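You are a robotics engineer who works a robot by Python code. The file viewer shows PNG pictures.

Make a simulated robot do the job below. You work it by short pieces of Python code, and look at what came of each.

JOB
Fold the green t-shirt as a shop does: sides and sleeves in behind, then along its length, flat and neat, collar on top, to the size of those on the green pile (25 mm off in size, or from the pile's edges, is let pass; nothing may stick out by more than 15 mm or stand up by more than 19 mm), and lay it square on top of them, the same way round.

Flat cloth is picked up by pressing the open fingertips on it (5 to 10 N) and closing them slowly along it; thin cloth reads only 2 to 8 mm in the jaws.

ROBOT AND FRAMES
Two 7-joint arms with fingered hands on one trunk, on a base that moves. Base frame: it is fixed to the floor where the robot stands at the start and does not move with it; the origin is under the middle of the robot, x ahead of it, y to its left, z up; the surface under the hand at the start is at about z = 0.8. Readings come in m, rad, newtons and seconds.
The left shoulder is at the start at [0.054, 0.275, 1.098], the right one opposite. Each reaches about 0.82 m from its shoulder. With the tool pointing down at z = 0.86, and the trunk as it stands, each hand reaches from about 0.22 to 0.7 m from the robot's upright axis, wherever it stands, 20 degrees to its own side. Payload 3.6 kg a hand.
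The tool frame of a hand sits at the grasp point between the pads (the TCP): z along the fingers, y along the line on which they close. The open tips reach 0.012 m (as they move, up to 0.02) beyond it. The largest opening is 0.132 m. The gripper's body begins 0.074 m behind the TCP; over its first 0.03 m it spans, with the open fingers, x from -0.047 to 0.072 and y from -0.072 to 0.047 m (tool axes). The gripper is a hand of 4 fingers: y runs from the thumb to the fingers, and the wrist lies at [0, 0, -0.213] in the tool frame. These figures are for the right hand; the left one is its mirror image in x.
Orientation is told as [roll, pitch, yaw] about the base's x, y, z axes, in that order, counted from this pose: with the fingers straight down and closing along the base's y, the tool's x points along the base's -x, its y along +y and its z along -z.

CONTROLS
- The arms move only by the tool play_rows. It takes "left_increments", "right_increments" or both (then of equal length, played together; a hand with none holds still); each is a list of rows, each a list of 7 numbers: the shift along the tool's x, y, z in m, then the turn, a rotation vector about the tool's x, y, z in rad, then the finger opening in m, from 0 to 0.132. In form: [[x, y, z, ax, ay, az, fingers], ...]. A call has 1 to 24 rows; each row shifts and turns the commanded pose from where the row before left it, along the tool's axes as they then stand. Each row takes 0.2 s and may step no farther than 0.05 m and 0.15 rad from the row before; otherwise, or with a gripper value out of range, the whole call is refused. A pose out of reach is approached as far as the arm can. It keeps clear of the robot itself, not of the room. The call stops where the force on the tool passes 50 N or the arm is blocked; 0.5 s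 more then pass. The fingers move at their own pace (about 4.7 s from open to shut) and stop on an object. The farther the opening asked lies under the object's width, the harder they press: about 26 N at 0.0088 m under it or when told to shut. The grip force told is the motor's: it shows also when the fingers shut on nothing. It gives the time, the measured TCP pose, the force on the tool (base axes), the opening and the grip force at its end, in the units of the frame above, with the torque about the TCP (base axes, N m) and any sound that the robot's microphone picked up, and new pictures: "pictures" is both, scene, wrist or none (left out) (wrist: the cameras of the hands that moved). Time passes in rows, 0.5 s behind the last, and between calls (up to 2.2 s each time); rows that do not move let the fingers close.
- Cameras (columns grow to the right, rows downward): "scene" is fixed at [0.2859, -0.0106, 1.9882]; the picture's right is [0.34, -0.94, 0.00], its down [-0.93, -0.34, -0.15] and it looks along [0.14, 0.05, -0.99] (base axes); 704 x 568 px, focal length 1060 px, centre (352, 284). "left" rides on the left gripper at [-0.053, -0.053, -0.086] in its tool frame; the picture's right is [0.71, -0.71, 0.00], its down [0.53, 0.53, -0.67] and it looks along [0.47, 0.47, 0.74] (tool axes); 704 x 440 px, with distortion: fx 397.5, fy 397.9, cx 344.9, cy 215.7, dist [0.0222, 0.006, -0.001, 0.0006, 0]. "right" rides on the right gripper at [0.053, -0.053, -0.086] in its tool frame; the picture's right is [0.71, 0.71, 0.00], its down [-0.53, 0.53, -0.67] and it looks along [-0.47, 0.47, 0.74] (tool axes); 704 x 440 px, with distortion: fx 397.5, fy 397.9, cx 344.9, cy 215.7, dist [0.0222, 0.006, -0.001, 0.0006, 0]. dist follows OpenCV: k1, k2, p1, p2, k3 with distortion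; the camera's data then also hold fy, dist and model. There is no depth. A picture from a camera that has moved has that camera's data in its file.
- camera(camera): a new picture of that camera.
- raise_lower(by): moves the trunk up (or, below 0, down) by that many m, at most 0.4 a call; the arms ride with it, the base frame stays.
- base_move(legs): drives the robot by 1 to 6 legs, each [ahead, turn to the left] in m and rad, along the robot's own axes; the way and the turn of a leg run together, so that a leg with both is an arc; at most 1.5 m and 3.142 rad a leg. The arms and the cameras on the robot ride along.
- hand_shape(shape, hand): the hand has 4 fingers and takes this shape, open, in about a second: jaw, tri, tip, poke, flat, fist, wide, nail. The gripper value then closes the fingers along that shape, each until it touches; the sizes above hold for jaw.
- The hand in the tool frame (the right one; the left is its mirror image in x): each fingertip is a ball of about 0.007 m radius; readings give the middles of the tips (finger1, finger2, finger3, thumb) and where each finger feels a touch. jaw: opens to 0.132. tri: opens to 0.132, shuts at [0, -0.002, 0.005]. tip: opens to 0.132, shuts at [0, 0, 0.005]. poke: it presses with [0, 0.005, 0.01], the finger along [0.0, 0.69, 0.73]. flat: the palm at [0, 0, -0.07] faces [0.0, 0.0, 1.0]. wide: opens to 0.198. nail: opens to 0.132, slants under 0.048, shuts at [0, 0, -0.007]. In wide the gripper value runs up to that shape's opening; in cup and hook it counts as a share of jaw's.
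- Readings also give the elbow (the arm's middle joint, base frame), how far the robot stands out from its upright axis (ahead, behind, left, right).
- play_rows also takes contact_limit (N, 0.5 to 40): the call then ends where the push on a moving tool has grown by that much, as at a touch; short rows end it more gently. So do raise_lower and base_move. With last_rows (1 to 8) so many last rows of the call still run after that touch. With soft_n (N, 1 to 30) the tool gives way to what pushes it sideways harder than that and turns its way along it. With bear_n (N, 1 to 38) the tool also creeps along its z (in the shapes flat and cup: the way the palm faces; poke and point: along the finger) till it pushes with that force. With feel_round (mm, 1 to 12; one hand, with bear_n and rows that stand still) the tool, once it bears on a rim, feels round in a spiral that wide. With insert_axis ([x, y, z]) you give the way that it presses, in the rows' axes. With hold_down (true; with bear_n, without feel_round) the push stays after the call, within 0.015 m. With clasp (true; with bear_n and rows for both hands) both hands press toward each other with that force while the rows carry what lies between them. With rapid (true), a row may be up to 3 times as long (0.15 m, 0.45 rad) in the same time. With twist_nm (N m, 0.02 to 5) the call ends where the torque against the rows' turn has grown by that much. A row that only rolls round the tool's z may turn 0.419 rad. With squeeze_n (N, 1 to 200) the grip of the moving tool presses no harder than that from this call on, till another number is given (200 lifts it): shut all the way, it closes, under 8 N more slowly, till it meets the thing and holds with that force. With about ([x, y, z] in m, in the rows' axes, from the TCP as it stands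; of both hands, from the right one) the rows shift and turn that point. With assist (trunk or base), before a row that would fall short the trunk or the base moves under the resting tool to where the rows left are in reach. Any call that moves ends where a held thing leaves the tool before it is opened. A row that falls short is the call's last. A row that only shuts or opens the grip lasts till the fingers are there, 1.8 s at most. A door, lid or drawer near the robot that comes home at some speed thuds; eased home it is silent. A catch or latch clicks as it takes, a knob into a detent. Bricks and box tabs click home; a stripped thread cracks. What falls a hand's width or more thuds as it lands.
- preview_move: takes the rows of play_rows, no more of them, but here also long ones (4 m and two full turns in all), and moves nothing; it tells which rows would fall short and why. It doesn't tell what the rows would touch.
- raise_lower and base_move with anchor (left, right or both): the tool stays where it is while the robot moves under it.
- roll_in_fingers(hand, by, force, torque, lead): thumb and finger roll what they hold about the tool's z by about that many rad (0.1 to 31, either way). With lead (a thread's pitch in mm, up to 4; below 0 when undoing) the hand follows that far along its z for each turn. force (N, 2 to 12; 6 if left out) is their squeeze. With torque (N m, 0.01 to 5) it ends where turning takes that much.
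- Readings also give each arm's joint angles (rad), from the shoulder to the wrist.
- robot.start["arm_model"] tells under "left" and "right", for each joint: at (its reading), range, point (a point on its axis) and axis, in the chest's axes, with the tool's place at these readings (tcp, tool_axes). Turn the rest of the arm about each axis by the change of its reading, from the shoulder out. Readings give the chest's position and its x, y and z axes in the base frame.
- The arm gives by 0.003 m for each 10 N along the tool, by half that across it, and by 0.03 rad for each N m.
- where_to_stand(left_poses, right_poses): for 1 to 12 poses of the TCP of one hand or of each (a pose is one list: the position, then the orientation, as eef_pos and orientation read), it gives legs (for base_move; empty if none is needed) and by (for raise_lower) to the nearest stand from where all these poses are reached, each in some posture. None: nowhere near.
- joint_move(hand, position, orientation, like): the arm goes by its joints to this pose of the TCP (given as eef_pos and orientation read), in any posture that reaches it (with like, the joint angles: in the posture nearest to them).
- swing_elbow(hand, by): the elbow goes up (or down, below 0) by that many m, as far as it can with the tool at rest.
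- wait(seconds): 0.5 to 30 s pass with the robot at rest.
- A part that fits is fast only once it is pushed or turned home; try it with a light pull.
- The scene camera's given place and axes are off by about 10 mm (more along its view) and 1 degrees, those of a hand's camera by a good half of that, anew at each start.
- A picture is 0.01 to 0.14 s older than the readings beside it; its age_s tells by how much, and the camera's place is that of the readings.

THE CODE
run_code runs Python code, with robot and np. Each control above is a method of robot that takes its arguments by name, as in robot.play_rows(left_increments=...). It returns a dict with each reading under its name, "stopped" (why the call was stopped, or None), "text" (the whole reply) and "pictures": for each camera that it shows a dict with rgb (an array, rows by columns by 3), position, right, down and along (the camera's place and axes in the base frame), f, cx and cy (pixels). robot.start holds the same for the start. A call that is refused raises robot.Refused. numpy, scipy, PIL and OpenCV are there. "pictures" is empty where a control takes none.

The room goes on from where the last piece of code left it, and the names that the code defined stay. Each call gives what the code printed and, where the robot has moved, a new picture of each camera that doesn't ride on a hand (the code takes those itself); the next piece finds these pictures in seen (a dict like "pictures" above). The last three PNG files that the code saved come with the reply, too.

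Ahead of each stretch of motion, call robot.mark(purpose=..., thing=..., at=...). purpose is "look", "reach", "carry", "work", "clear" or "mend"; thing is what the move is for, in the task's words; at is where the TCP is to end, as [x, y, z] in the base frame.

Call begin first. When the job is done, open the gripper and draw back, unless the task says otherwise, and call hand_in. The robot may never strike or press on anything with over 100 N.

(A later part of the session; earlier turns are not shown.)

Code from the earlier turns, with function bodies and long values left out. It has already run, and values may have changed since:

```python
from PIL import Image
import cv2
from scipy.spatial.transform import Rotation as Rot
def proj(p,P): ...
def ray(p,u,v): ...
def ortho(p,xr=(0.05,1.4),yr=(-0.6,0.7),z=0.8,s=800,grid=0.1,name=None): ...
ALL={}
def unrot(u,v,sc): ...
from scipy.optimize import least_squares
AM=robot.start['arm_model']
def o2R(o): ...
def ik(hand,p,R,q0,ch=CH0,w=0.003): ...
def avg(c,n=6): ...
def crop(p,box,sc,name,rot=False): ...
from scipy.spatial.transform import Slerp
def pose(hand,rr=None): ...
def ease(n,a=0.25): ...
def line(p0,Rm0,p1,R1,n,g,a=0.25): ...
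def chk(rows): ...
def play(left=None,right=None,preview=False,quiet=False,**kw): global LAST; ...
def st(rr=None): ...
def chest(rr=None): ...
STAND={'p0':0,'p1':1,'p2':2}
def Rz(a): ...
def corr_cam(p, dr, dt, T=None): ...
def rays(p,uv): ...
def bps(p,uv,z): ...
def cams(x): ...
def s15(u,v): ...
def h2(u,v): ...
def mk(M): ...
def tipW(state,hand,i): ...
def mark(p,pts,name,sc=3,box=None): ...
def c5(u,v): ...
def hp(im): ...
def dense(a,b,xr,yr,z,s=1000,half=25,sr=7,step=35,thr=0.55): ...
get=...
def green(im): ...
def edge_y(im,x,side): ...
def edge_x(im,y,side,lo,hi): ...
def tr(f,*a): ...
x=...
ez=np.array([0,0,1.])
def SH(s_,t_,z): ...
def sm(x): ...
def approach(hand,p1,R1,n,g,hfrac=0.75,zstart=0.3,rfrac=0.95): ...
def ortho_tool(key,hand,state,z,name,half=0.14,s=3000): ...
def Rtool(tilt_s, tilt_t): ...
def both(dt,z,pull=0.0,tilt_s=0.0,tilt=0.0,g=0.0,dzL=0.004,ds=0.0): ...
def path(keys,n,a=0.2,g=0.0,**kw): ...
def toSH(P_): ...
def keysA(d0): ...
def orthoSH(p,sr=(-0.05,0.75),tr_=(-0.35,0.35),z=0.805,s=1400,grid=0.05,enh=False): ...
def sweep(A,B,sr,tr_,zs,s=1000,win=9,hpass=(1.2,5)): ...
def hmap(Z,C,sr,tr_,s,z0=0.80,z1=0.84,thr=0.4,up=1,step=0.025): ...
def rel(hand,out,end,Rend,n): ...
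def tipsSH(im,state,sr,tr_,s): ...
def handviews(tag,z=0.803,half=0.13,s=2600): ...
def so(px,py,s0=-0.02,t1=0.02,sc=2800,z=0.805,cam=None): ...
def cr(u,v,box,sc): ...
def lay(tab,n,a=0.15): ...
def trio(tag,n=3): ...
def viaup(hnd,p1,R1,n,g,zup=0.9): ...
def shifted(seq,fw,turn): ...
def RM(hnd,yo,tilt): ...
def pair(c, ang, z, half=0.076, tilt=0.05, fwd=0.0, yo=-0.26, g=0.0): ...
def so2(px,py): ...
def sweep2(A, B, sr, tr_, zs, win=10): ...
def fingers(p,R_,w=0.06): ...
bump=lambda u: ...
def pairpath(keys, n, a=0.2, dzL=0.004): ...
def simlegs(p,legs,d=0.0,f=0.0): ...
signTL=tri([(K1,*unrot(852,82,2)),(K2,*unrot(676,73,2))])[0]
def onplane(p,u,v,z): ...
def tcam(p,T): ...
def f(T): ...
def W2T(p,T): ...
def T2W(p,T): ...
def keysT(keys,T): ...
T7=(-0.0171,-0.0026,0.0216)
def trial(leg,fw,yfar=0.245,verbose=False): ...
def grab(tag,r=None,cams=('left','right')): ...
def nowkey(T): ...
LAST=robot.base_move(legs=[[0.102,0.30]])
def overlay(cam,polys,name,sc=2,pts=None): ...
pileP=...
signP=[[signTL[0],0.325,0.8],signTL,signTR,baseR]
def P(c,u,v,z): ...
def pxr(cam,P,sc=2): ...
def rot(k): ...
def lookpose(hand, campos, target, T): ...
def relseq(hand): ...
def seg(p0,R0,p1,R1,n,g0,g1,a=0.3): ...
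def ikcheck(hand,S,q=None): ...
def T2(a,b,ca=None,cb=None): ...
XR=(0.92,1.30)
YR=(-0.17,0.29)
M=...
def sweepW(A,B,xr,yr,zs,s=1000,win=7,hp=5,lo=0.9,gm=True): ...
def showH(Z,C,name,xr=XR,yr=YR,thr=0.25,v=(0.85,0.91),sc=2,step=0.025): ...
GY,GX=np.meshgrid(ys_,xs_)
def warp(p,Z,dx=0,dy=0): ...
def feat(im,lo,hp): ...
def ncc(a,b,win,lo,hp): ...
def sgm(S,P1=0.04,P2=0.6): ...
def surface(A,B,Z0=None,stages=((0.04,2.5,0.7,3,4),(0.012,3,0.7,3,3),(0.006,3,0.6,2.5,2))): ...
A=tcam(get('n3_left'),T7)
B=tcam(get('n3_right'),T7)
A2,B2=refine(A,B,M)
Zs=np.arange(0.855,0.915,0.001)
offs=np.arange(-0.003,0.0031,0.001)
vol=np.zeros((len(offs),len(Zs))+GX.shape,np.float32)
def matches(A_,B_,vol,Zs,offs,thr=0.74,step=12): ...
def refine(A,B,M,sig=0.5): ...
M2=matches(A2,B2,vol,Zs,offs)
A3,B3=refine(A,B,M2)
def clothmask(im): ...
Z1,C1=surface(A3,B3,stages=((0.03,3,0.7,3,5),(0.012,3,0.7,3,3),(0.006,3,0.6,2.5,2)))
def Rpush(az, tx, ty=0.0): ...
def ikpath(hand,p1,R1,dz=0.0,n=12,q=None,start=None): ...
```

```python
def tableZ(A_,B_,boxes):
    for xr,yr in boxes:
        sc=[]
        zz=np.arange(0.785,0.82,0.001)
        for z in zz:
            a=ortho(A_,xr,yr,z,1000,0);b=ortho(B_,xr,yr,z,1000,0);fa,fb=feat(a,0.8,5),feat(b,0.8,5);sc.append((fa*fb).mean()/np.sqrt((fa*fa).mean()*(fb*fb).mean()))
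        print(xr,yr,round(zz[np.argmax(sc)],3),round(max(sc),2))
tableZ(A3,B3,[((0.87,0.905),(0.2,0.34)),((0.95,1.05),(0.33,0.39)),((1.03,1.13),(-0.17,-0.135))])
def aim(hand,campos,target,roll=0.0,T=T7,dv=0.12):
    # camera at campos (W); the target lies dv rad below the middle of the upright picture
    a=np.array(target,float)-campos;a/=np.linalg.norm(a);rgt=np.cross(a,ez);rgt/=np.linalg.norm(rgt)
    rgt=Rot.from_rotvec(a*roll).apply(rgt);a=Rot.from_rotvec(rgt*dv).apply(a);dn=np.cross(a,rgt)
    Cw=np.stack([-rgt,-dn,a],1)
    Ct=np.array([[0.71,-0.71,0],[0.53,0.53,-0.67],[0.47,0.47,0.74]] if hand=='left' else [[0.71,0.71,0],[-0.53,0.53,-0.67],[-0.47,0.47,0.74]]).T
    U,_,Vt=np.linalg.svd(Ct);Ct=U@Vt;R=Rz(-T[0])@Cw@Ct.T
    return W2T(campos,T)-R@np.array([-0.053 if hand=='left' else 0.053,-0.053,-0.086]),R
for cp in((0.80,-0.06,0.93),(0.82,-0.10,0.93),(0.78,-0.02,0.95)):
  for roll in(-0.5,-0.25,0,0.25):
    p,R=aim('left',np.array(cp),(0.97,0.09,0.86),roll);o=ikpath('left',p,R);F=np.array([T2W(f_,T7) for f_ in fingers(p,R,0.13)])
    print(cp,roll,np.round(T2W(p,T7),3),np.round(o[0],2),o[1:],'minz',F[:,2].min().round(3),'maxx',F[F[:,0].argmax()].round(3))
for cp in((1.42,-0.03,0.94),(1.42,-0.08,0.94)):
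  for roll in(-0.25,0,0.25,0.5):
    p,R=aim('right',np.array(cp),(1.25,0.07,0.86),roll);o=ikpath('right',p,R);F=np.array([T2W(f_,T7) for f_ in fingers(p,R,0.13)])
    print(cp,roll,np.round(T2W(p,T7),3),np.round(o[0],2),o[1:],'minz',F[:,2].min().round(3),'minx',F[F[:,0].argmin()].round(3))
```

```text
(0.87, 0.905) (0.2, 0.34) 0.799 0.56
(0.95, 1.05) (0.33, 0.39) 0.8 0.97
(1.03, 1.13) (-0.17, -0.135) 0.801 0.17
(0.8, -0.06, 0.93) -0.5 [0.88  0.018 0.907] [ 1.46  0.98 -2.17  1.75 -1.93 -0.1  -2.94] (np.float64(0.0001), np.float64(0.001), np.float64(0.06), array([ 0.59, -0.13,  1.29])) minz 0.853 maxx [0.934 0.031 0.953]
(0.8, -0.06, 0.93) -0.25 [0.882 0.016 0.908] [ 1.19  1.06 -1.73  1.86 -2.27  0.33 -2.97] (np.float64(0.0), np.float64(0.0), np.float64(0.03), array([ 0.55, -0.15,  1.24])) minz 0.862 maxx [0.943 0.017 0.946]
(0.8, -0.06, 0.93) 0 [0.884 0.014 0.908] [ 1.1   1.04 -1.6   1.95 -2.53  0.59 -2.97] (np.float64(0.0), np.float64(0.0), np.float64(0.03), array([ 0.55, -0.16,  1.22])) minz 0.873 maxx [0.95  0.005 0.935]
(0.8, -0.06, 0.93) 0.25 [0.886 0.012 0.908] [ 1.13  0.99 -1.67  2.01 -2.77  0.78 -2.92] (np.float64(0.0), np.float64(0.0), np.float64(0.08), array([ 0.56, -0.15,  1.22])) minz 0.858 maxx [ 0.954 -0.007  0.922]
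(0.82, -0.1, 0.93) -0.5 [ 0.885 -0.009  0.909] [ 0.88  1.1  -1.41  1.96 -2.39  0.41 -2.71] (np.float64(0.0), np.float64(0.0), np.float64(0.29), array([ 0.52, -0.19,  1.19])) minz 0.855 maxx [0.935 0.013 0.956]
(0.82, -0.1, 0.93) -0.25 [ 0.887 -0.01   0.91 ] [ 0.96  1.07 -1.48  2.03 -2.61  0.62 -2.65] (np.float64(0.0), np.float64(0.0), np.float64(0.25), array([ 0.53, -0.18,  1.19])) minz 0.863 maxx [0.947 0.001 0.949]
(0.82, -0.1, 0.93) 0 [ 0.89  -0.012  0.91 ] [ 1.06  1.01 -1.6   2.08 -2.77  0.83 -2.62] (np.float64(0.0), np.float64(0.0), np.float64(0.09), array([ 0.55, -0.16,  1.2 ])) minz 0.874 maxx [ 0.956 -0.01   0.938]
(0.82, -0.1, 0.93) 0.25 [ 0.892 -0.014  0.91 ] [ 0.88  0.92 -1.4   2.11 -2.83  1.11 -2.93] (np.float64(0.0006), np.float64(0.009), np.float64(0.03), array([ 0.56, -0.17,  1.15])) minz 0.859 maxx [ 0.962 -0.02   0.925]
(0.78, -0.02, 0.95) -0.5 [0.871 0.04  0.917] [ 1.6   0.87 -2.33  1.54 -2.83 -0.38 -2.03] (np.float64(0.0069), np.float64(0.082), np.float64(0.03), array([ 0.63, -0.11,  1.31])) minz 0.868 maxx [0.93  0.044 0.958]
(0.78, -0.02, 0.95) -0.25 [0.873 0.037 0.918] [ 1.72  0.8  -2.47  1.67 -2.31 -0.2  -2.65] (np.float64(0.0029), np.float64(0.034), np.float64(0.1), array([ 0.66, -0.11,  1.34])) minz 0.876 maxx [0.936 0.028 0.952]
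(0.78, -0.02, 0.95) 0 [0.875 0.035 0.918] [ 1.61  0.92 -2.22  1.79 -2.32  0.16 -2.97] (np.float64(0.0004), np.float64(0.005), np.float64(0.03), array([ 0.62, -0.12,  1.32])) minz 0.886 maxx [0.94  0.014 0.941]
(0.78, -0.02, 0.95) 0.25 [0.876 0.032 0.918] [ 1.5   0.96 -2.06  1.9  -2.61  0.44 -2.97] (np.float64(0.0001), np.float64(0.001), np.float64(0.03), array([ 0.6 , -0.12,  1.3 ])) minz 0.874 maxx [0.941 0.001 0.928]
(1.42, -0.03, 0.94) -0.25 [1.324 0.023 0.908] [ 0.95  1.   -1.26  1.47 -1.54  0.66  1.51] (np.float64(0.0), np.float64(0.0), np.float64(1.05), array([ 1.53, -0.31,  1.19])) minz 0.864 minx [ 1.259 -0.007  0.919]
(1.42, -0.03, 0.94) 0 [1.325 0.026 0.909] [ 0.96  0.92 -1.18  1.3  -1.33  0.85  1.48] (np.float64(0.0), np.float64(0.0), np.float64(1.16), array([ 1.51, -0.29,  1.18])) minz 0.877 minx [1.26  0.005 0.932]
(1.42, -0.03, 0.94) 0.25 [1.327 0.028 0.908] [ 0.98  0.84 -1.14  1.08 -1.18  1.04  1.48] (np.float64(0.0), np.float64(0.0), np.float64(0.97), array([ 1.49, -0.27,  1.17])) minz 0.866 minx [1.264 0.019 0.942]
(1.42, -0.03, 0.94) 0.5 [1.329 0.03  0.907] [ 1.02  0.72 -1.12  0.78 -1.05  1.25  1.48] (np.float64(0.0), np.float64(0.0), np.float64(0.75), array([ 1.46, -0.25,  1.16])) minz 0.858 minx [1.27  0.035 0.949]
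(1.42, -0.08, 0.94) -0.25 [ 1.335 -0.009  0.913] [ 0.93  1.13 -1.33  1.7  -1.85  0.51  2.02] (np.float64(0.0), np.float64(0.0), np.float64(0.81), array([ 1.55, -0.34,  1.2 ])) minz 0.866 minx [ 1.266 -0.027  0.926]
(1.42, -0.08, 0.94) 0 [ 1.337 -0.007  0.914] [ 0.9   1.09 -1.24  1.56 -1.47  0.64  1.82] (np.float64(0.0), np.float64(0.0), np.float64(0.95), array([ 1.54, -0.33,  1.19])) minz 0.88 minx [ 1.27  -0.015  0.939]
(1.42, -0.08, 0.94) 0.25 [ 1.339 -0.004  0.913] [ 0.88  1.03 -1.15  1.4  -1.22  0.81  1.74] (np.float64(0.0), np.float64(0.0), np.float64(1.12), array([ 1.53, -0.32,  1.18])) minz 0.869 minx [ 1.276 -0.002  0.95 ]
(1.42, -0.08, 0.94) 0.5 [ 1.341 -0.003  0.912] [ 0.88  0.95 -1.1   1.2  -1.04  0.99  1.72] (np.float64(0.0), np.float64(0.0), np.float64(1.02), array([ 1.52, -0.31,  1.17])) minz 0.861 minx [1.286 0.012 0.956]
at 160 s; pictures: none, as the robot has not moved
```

```python
def arc(hand,p1,R1,n,g1,lead=1.6,g0=None,start=None):
    p0,R0=start or pose(hand);g0=LAST[hand+'_grip_width'] if g0 is None else g0
    sl=Slerp([0,1],Rot.from_matrix([R0,R1]));out=[]
    for i,u in enumerate(ease(n,0.3)):
        u=min(float(u),1);h=1-(1-u)**lead;v=u**lead**0.5 if lead>=1 else 1-(1-u)**(1/lead)
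        p=p0+(p1-p0)*np.array([h,h,v]);g=min(g1,g0+0.006*(i+1)) if g1>=g0 else max(g1,g0-0.006*(i+1))
        out.append((p,sl(u).as_matrix(),g))
    return out
def boxclear(S,lo=(0.945,-0.127,0.7),hi=(1.265,0.25,0.90)):
    o=[]
    for p,R,g in S:
        F=(Rz(T7[0])@fingers(p,R,g).T).T+[T7[1],T7[2],0];d=np.maximum(np.maximum(np.array(lo)-F,F-np.array(hi)),0);o.append(np.linalg.norm(d,axis=1).min())
    return np.round(o,3)
pl,Rl=aim('left',np.array((0.815,-0.10,0.93)),(0.97,0.08,0.86),-0.4);pr,Rr=aim('right',np.array((1.42,-0.08,0.94)),(1.25,0.06,0.86),0)
SL=arc('left',pl,Rl,13,0.132,g0=0.132);SR=arc('right',pr,Rr,13,0.132,g0=0.132)
print(boxclear(SL),boxclear(SR));ikcheck('left',SL);ikcheck('right',SR)
o=play(SL,SR,preview=True)
```

```text
[0.216 0.208 0.194 0.176 0.159 0.142 0.122 0.098 0.074 0.052 0.038 0.032
 0.031] [0.228 0.223 0.213 0.197 0.176 0.154 0.132 0.111 0.092 0.077 0.058 0.045
 0.038]
left err 0.0 0.0 margin 0.15 dq 0.11 q [ 0.88  1.1  -1.4   1.98 -2.39  0.49 -2.82] elbow [ 0.52 -0.19  1.19]
right err 0.0 0.0 margin 0.45 dq 0.1 q [ 0.91  1.09 -1.24  1.56 -1.45  0.66  1.78] elbow [ 1.54 -0.33  1.19]
{'left_increments': (13, np.float64(0.0284), np.float64(0.074)), 'right_increments': (13, np.float64(0.0262), np.float64(0.061))}
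every row is in reach
left fingertips at the last pose, as now bent (base frame): [[0.92, -0.104, 0.899], [0.943, -0.002, 0.953], [0.848, 0.065, 0.926], [0.838, -0.032, 0.856]]
right fingertips at the last pose, as now bent (base frame): [[1.344, -0.098, 0.881], [1.271, -0.02, 0.939], [1.341, 0.077, 0.96], [1.402, 0.009, 0.88]]
at 160 s; pictures: scene
```

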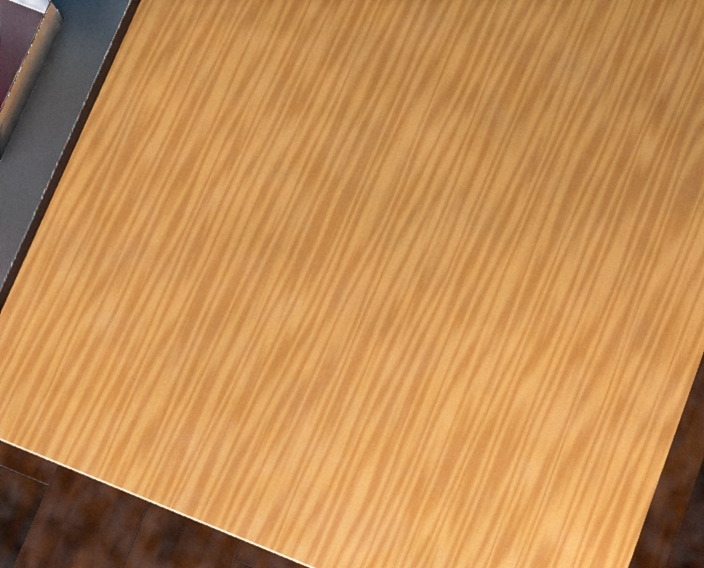

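```python
def pics(tag,n=6,cams=('left','right')):
    for c in cams:
        ALL[tag+'_'+c]=avg(c,n);im=Image.fromarray(ALL[tag+'_'+c]['rgb']).rotate(180);im.resize((1408,880),Image.LANCZOS).save(f'{tag}_{c}.png')
    ALL[tag+'_state']=LAST
robot.mark(purpose='reach',thing='sides of the folded green t-shirt',at=[float(v) for v in pl])
r=play(SL,SR);pics('p1')
```

```text
{'left_increments': (13, np.float64(0.0284), np.float64(0.074)), 'right_increments': (13, np.float64(0.0262), np.float64(0.061))}
t 162.6 stopped None
left [0.888, -0.0191, 0.9074] [0.733, 0.136, -1.178] F [0.5, 0.0, -0.5] w 0.1308 gf 0.0
right [1.3385, -0.0071, 0.9135] [0.455, -0.424, 1.588] F [-0.7, -0.3, 1.2] w 0.1315 gf 0.1
at 163 s; pictures: scene, p1_left.png, p1_right.png
```

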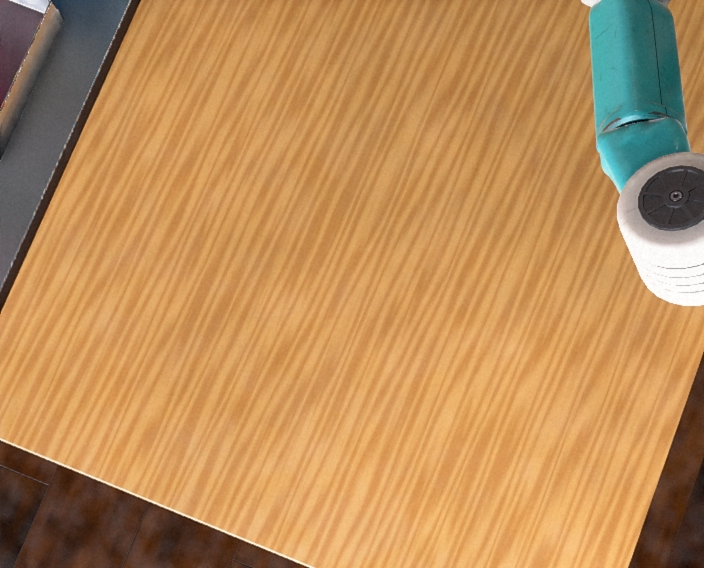

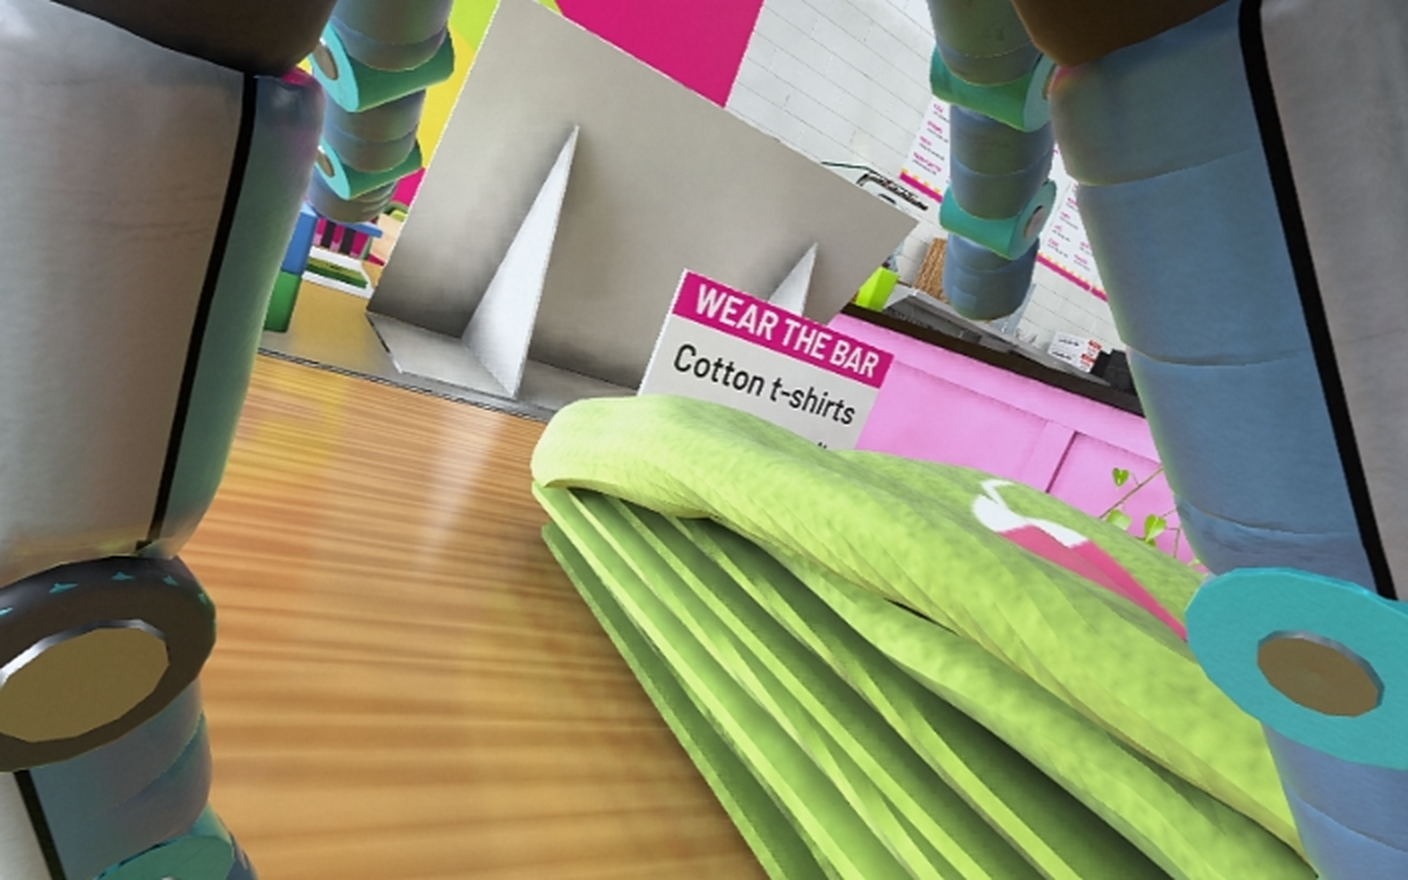

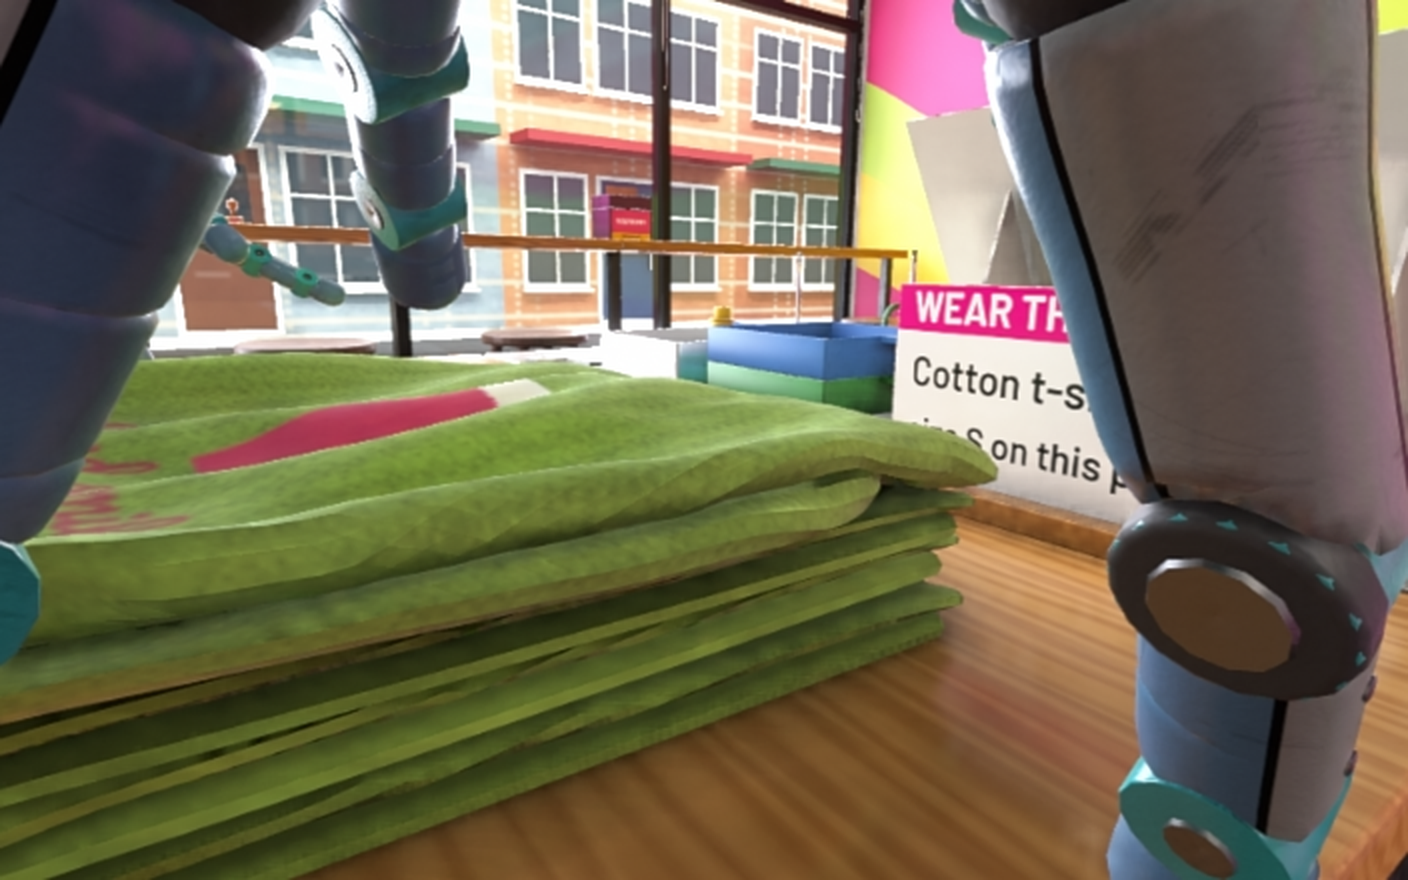

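```python
PL=tcam(get('p1_left'),T7);PR=tcam(get('p1_right'),T7)
def side(c,x_,yr=(-0.13,0.27),zr=(0.79,0.91),s=4000,grid=True):
    ys=np.arange(yr[0],yr[1],1/s);zz=np.arange(zr[1],zr[0],-1/s);Y,Z=np.meshgrid(ys,zz)
    uv=proj(c,np.stack([np.full_like(Y,x_)+0.025*(Y-0.05),Y,Z],-1)).astype(np.float32);im=np.ascontiguousarray(cv2.remap(c['rgb'],uv[...,0],uv[...,1],cv2.INTER_CUBIC))
    if grid:
        ov=im.copy()
        for y_ in np.arange(-0.1,0.27,0.05): c_=int((y_-yr[0])*s);cv2.line(ov,(c_,0),(c_,999),(255,255,255),1)
        for z_ in np.arange(0.8,0.91,0.02): r_=int((zr[1]-z_)*s);cv2.line(ov,(0,r_),(9999,r_),(255,255,255),1)
        im=cv2.addWeighted(ov,0.3,im,0.7,0)
        for y_ in np.arange(-0.1,0.27,0.05): cv2.putText(im,f'{y_:.2f}',(int((y_-yr[0])*s)+2,14),0,0.5,(255,0,0),1)
        for z_ in np.arange(0.8,0.91,0.02): cv2.putText(im,f'{z_:.2f}',(2,int((zr[1]-z_)*s)-2),0,0.5,(255,0,0),1)
    return im
Image.fromarray(np.vstack([side(PL,0.965),side(PR,1.25)])).save('sides.png')
crop(ALL['p1_left'],(250,180,470,330),6,'cl.png',True);crop(ALL['p1_right'],(280,180,510,340),6,'cr.png',True)
print(PL['position'],PR['position'])
```

```text
[ 0.82591744 -0.04224794  0.92938653] [1.4293125  0.00956935 0.93926697]
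at 163 s; pictures: sides.png, cl.png, cr.png
```

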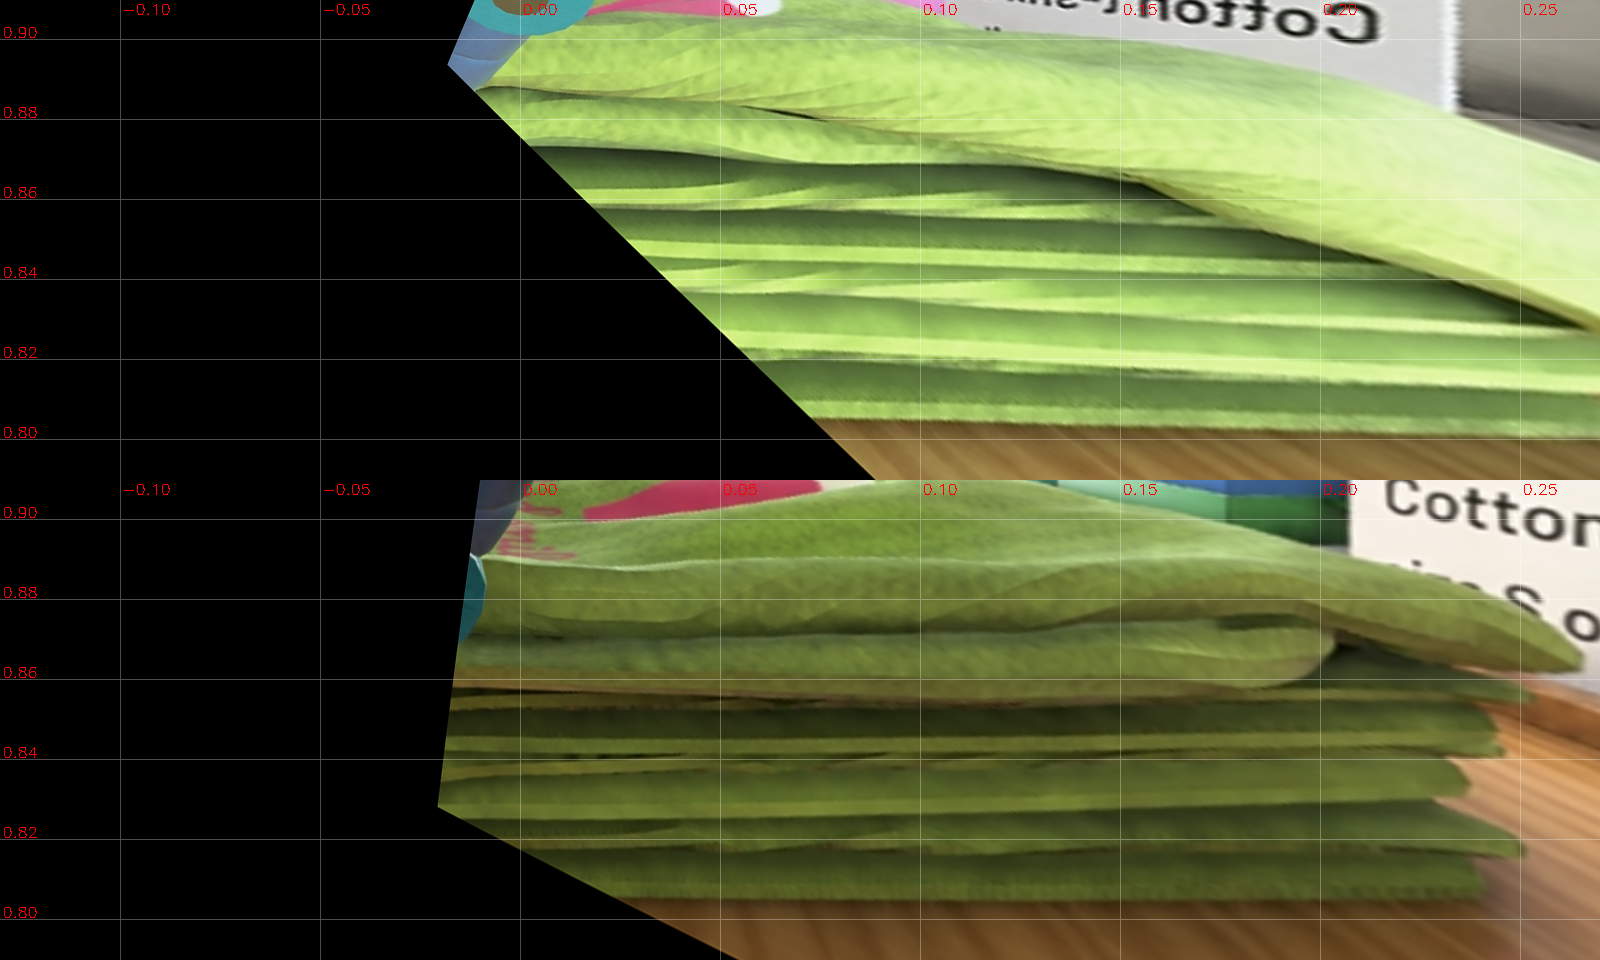

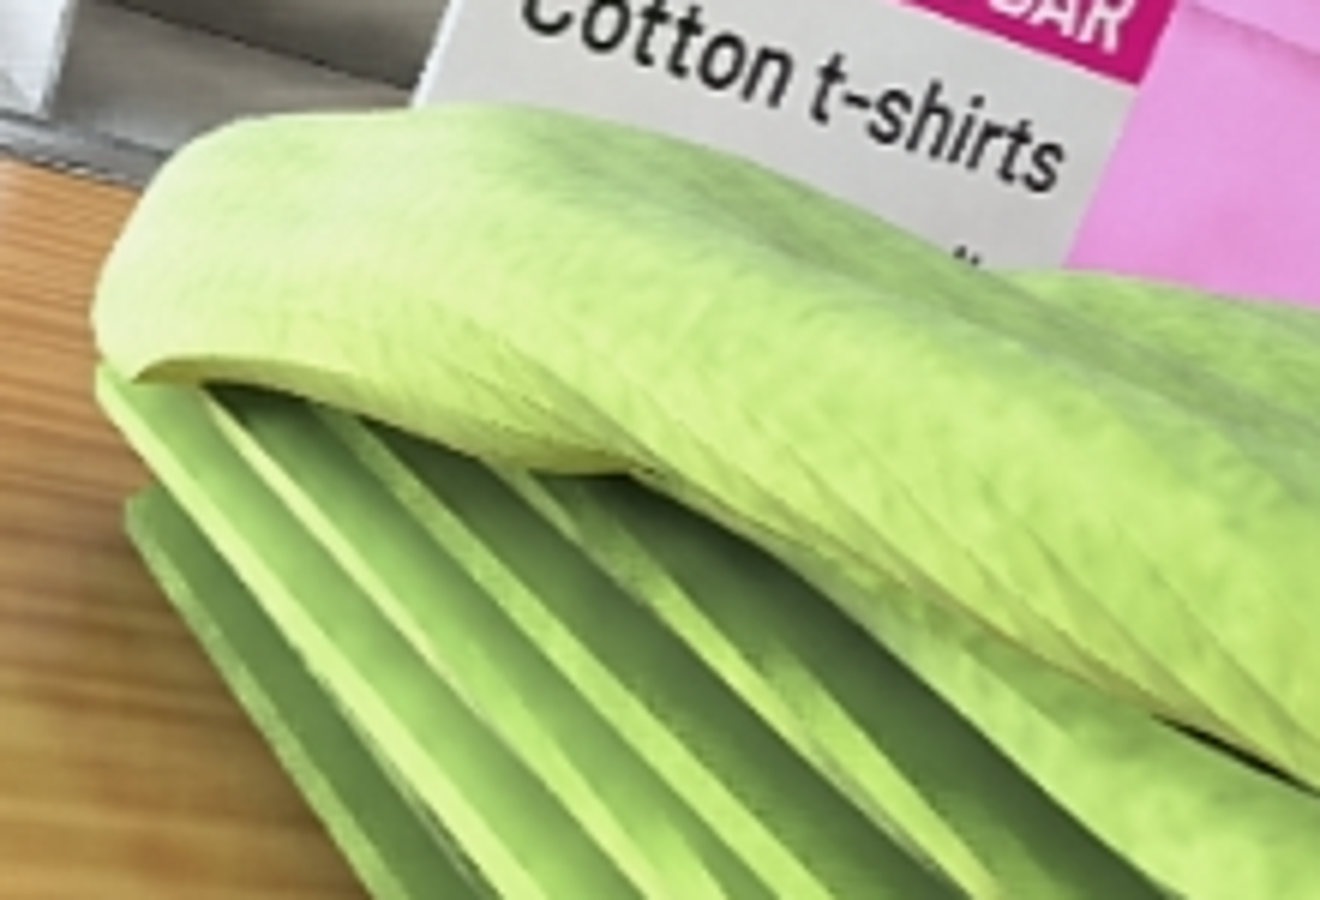

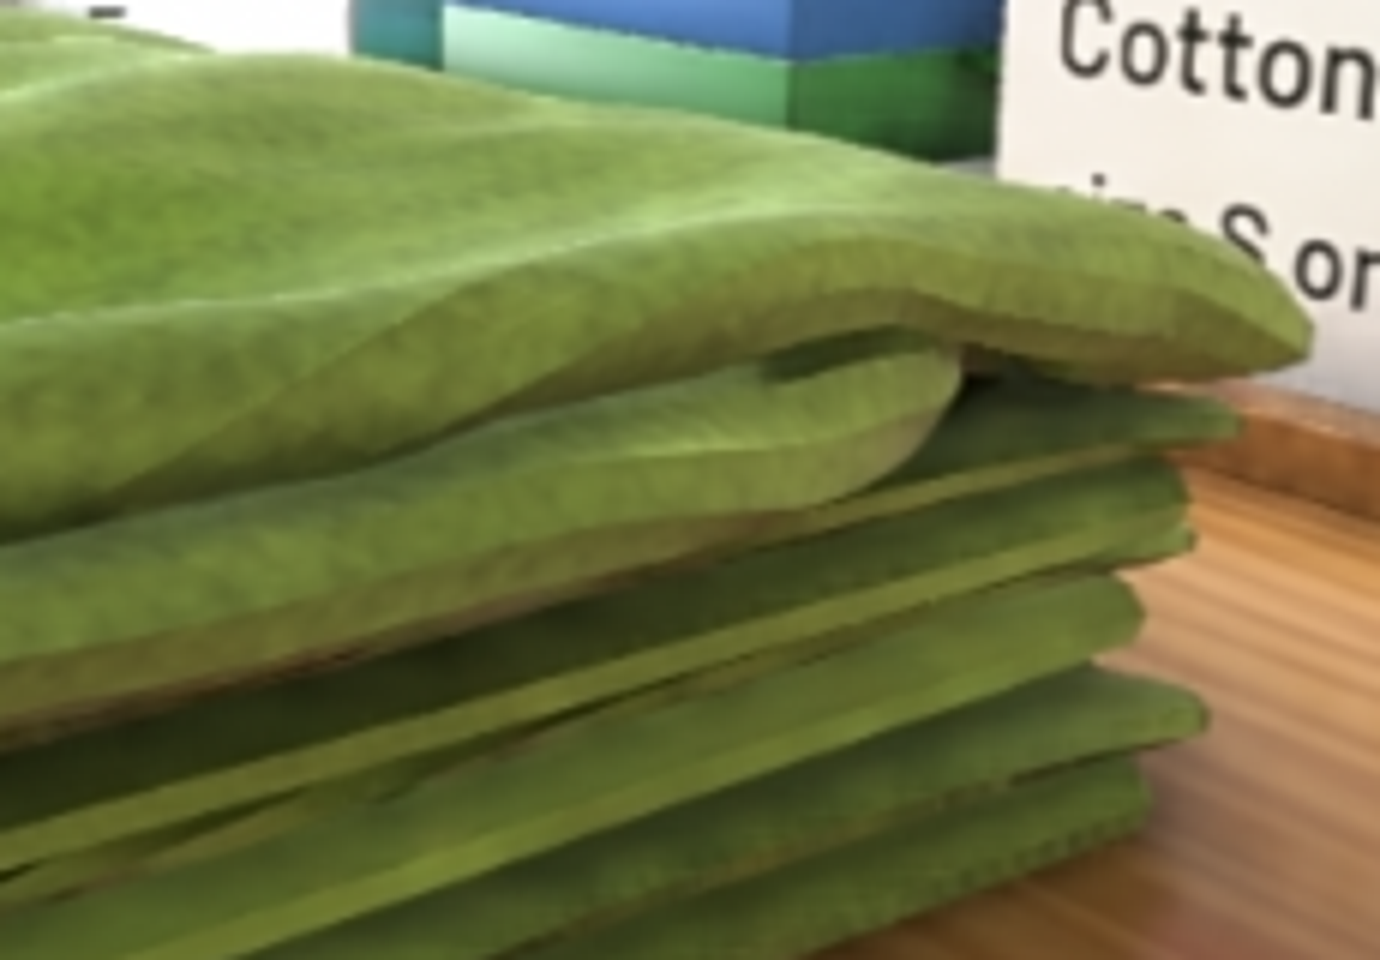

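```python
print(STAND)
def getT(k):
    o=6 if k.endswith('left') else 12
    return corr_cam(ALL[k],x[o:o+3],x[o+3:o+6],T7)
PL=getT('p1_left');PR=getT('p1_right');print(PL['position'],PR['position'])
Image.fromarray(np.vstack([side(PL,0.965),side(PR,1.25)])).save('sides.png')
Image.fromarray(np.vstack([side(B3,1.25),side(PR,1.26)])).save('sides2.png')
overlay(PL,[(pileP,(255,0,0)),(signP,(0,255,255))],'ovl.png')
print('sign',pxr(PR,signTL))
```

```text
{'p0': 0, 'p1': 1, 'p2': 2}
Traceback (most recent call last):
  File "code87", line 6, in <module>
    PL=getT('p1_left');PR=getT('p1_right');print(PL['position'],PR['position'])
  File "code87", line 5, in getT
    return corr_cam(ALL[k],x[o:o+3],x[o+3:o+6],T7)
                           ~^^^^^^^
TypeError: 'float' object is not subscriptable
at 163 s; pictures: none, as the robot has not moved
```

```python
for c in('left','right','state'): ALL['n4_'+c]=ALL['p1_'+c]
getT=lambda k:tcam(get(k),T7)
PL=getT('n4_left');PR=getT('n4_right');print(PL['position'],PR['position'])
Image.fromarray(np.vstack([side(PL,0.965),side(PR,1.25)])).save('sides.png')
Image.fromarray(np.vstack([side(B3,1.255),side(PR,1.255)])).save('sides2.png')
overlay(PL,[(pileP,(255,0,0)),(signP,(0,255,255))],'ovl.png')
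print('sign',pxr(PR,signTL))
```

```text
[ 0.81886158 -0.09595363  0.92938653] [ 1.42424103 -0.07903158  0.93926697]
sign [901.61096783 279.28450772]
at 163 s; pictures: sides.png, sides2.png, ovl.png
```

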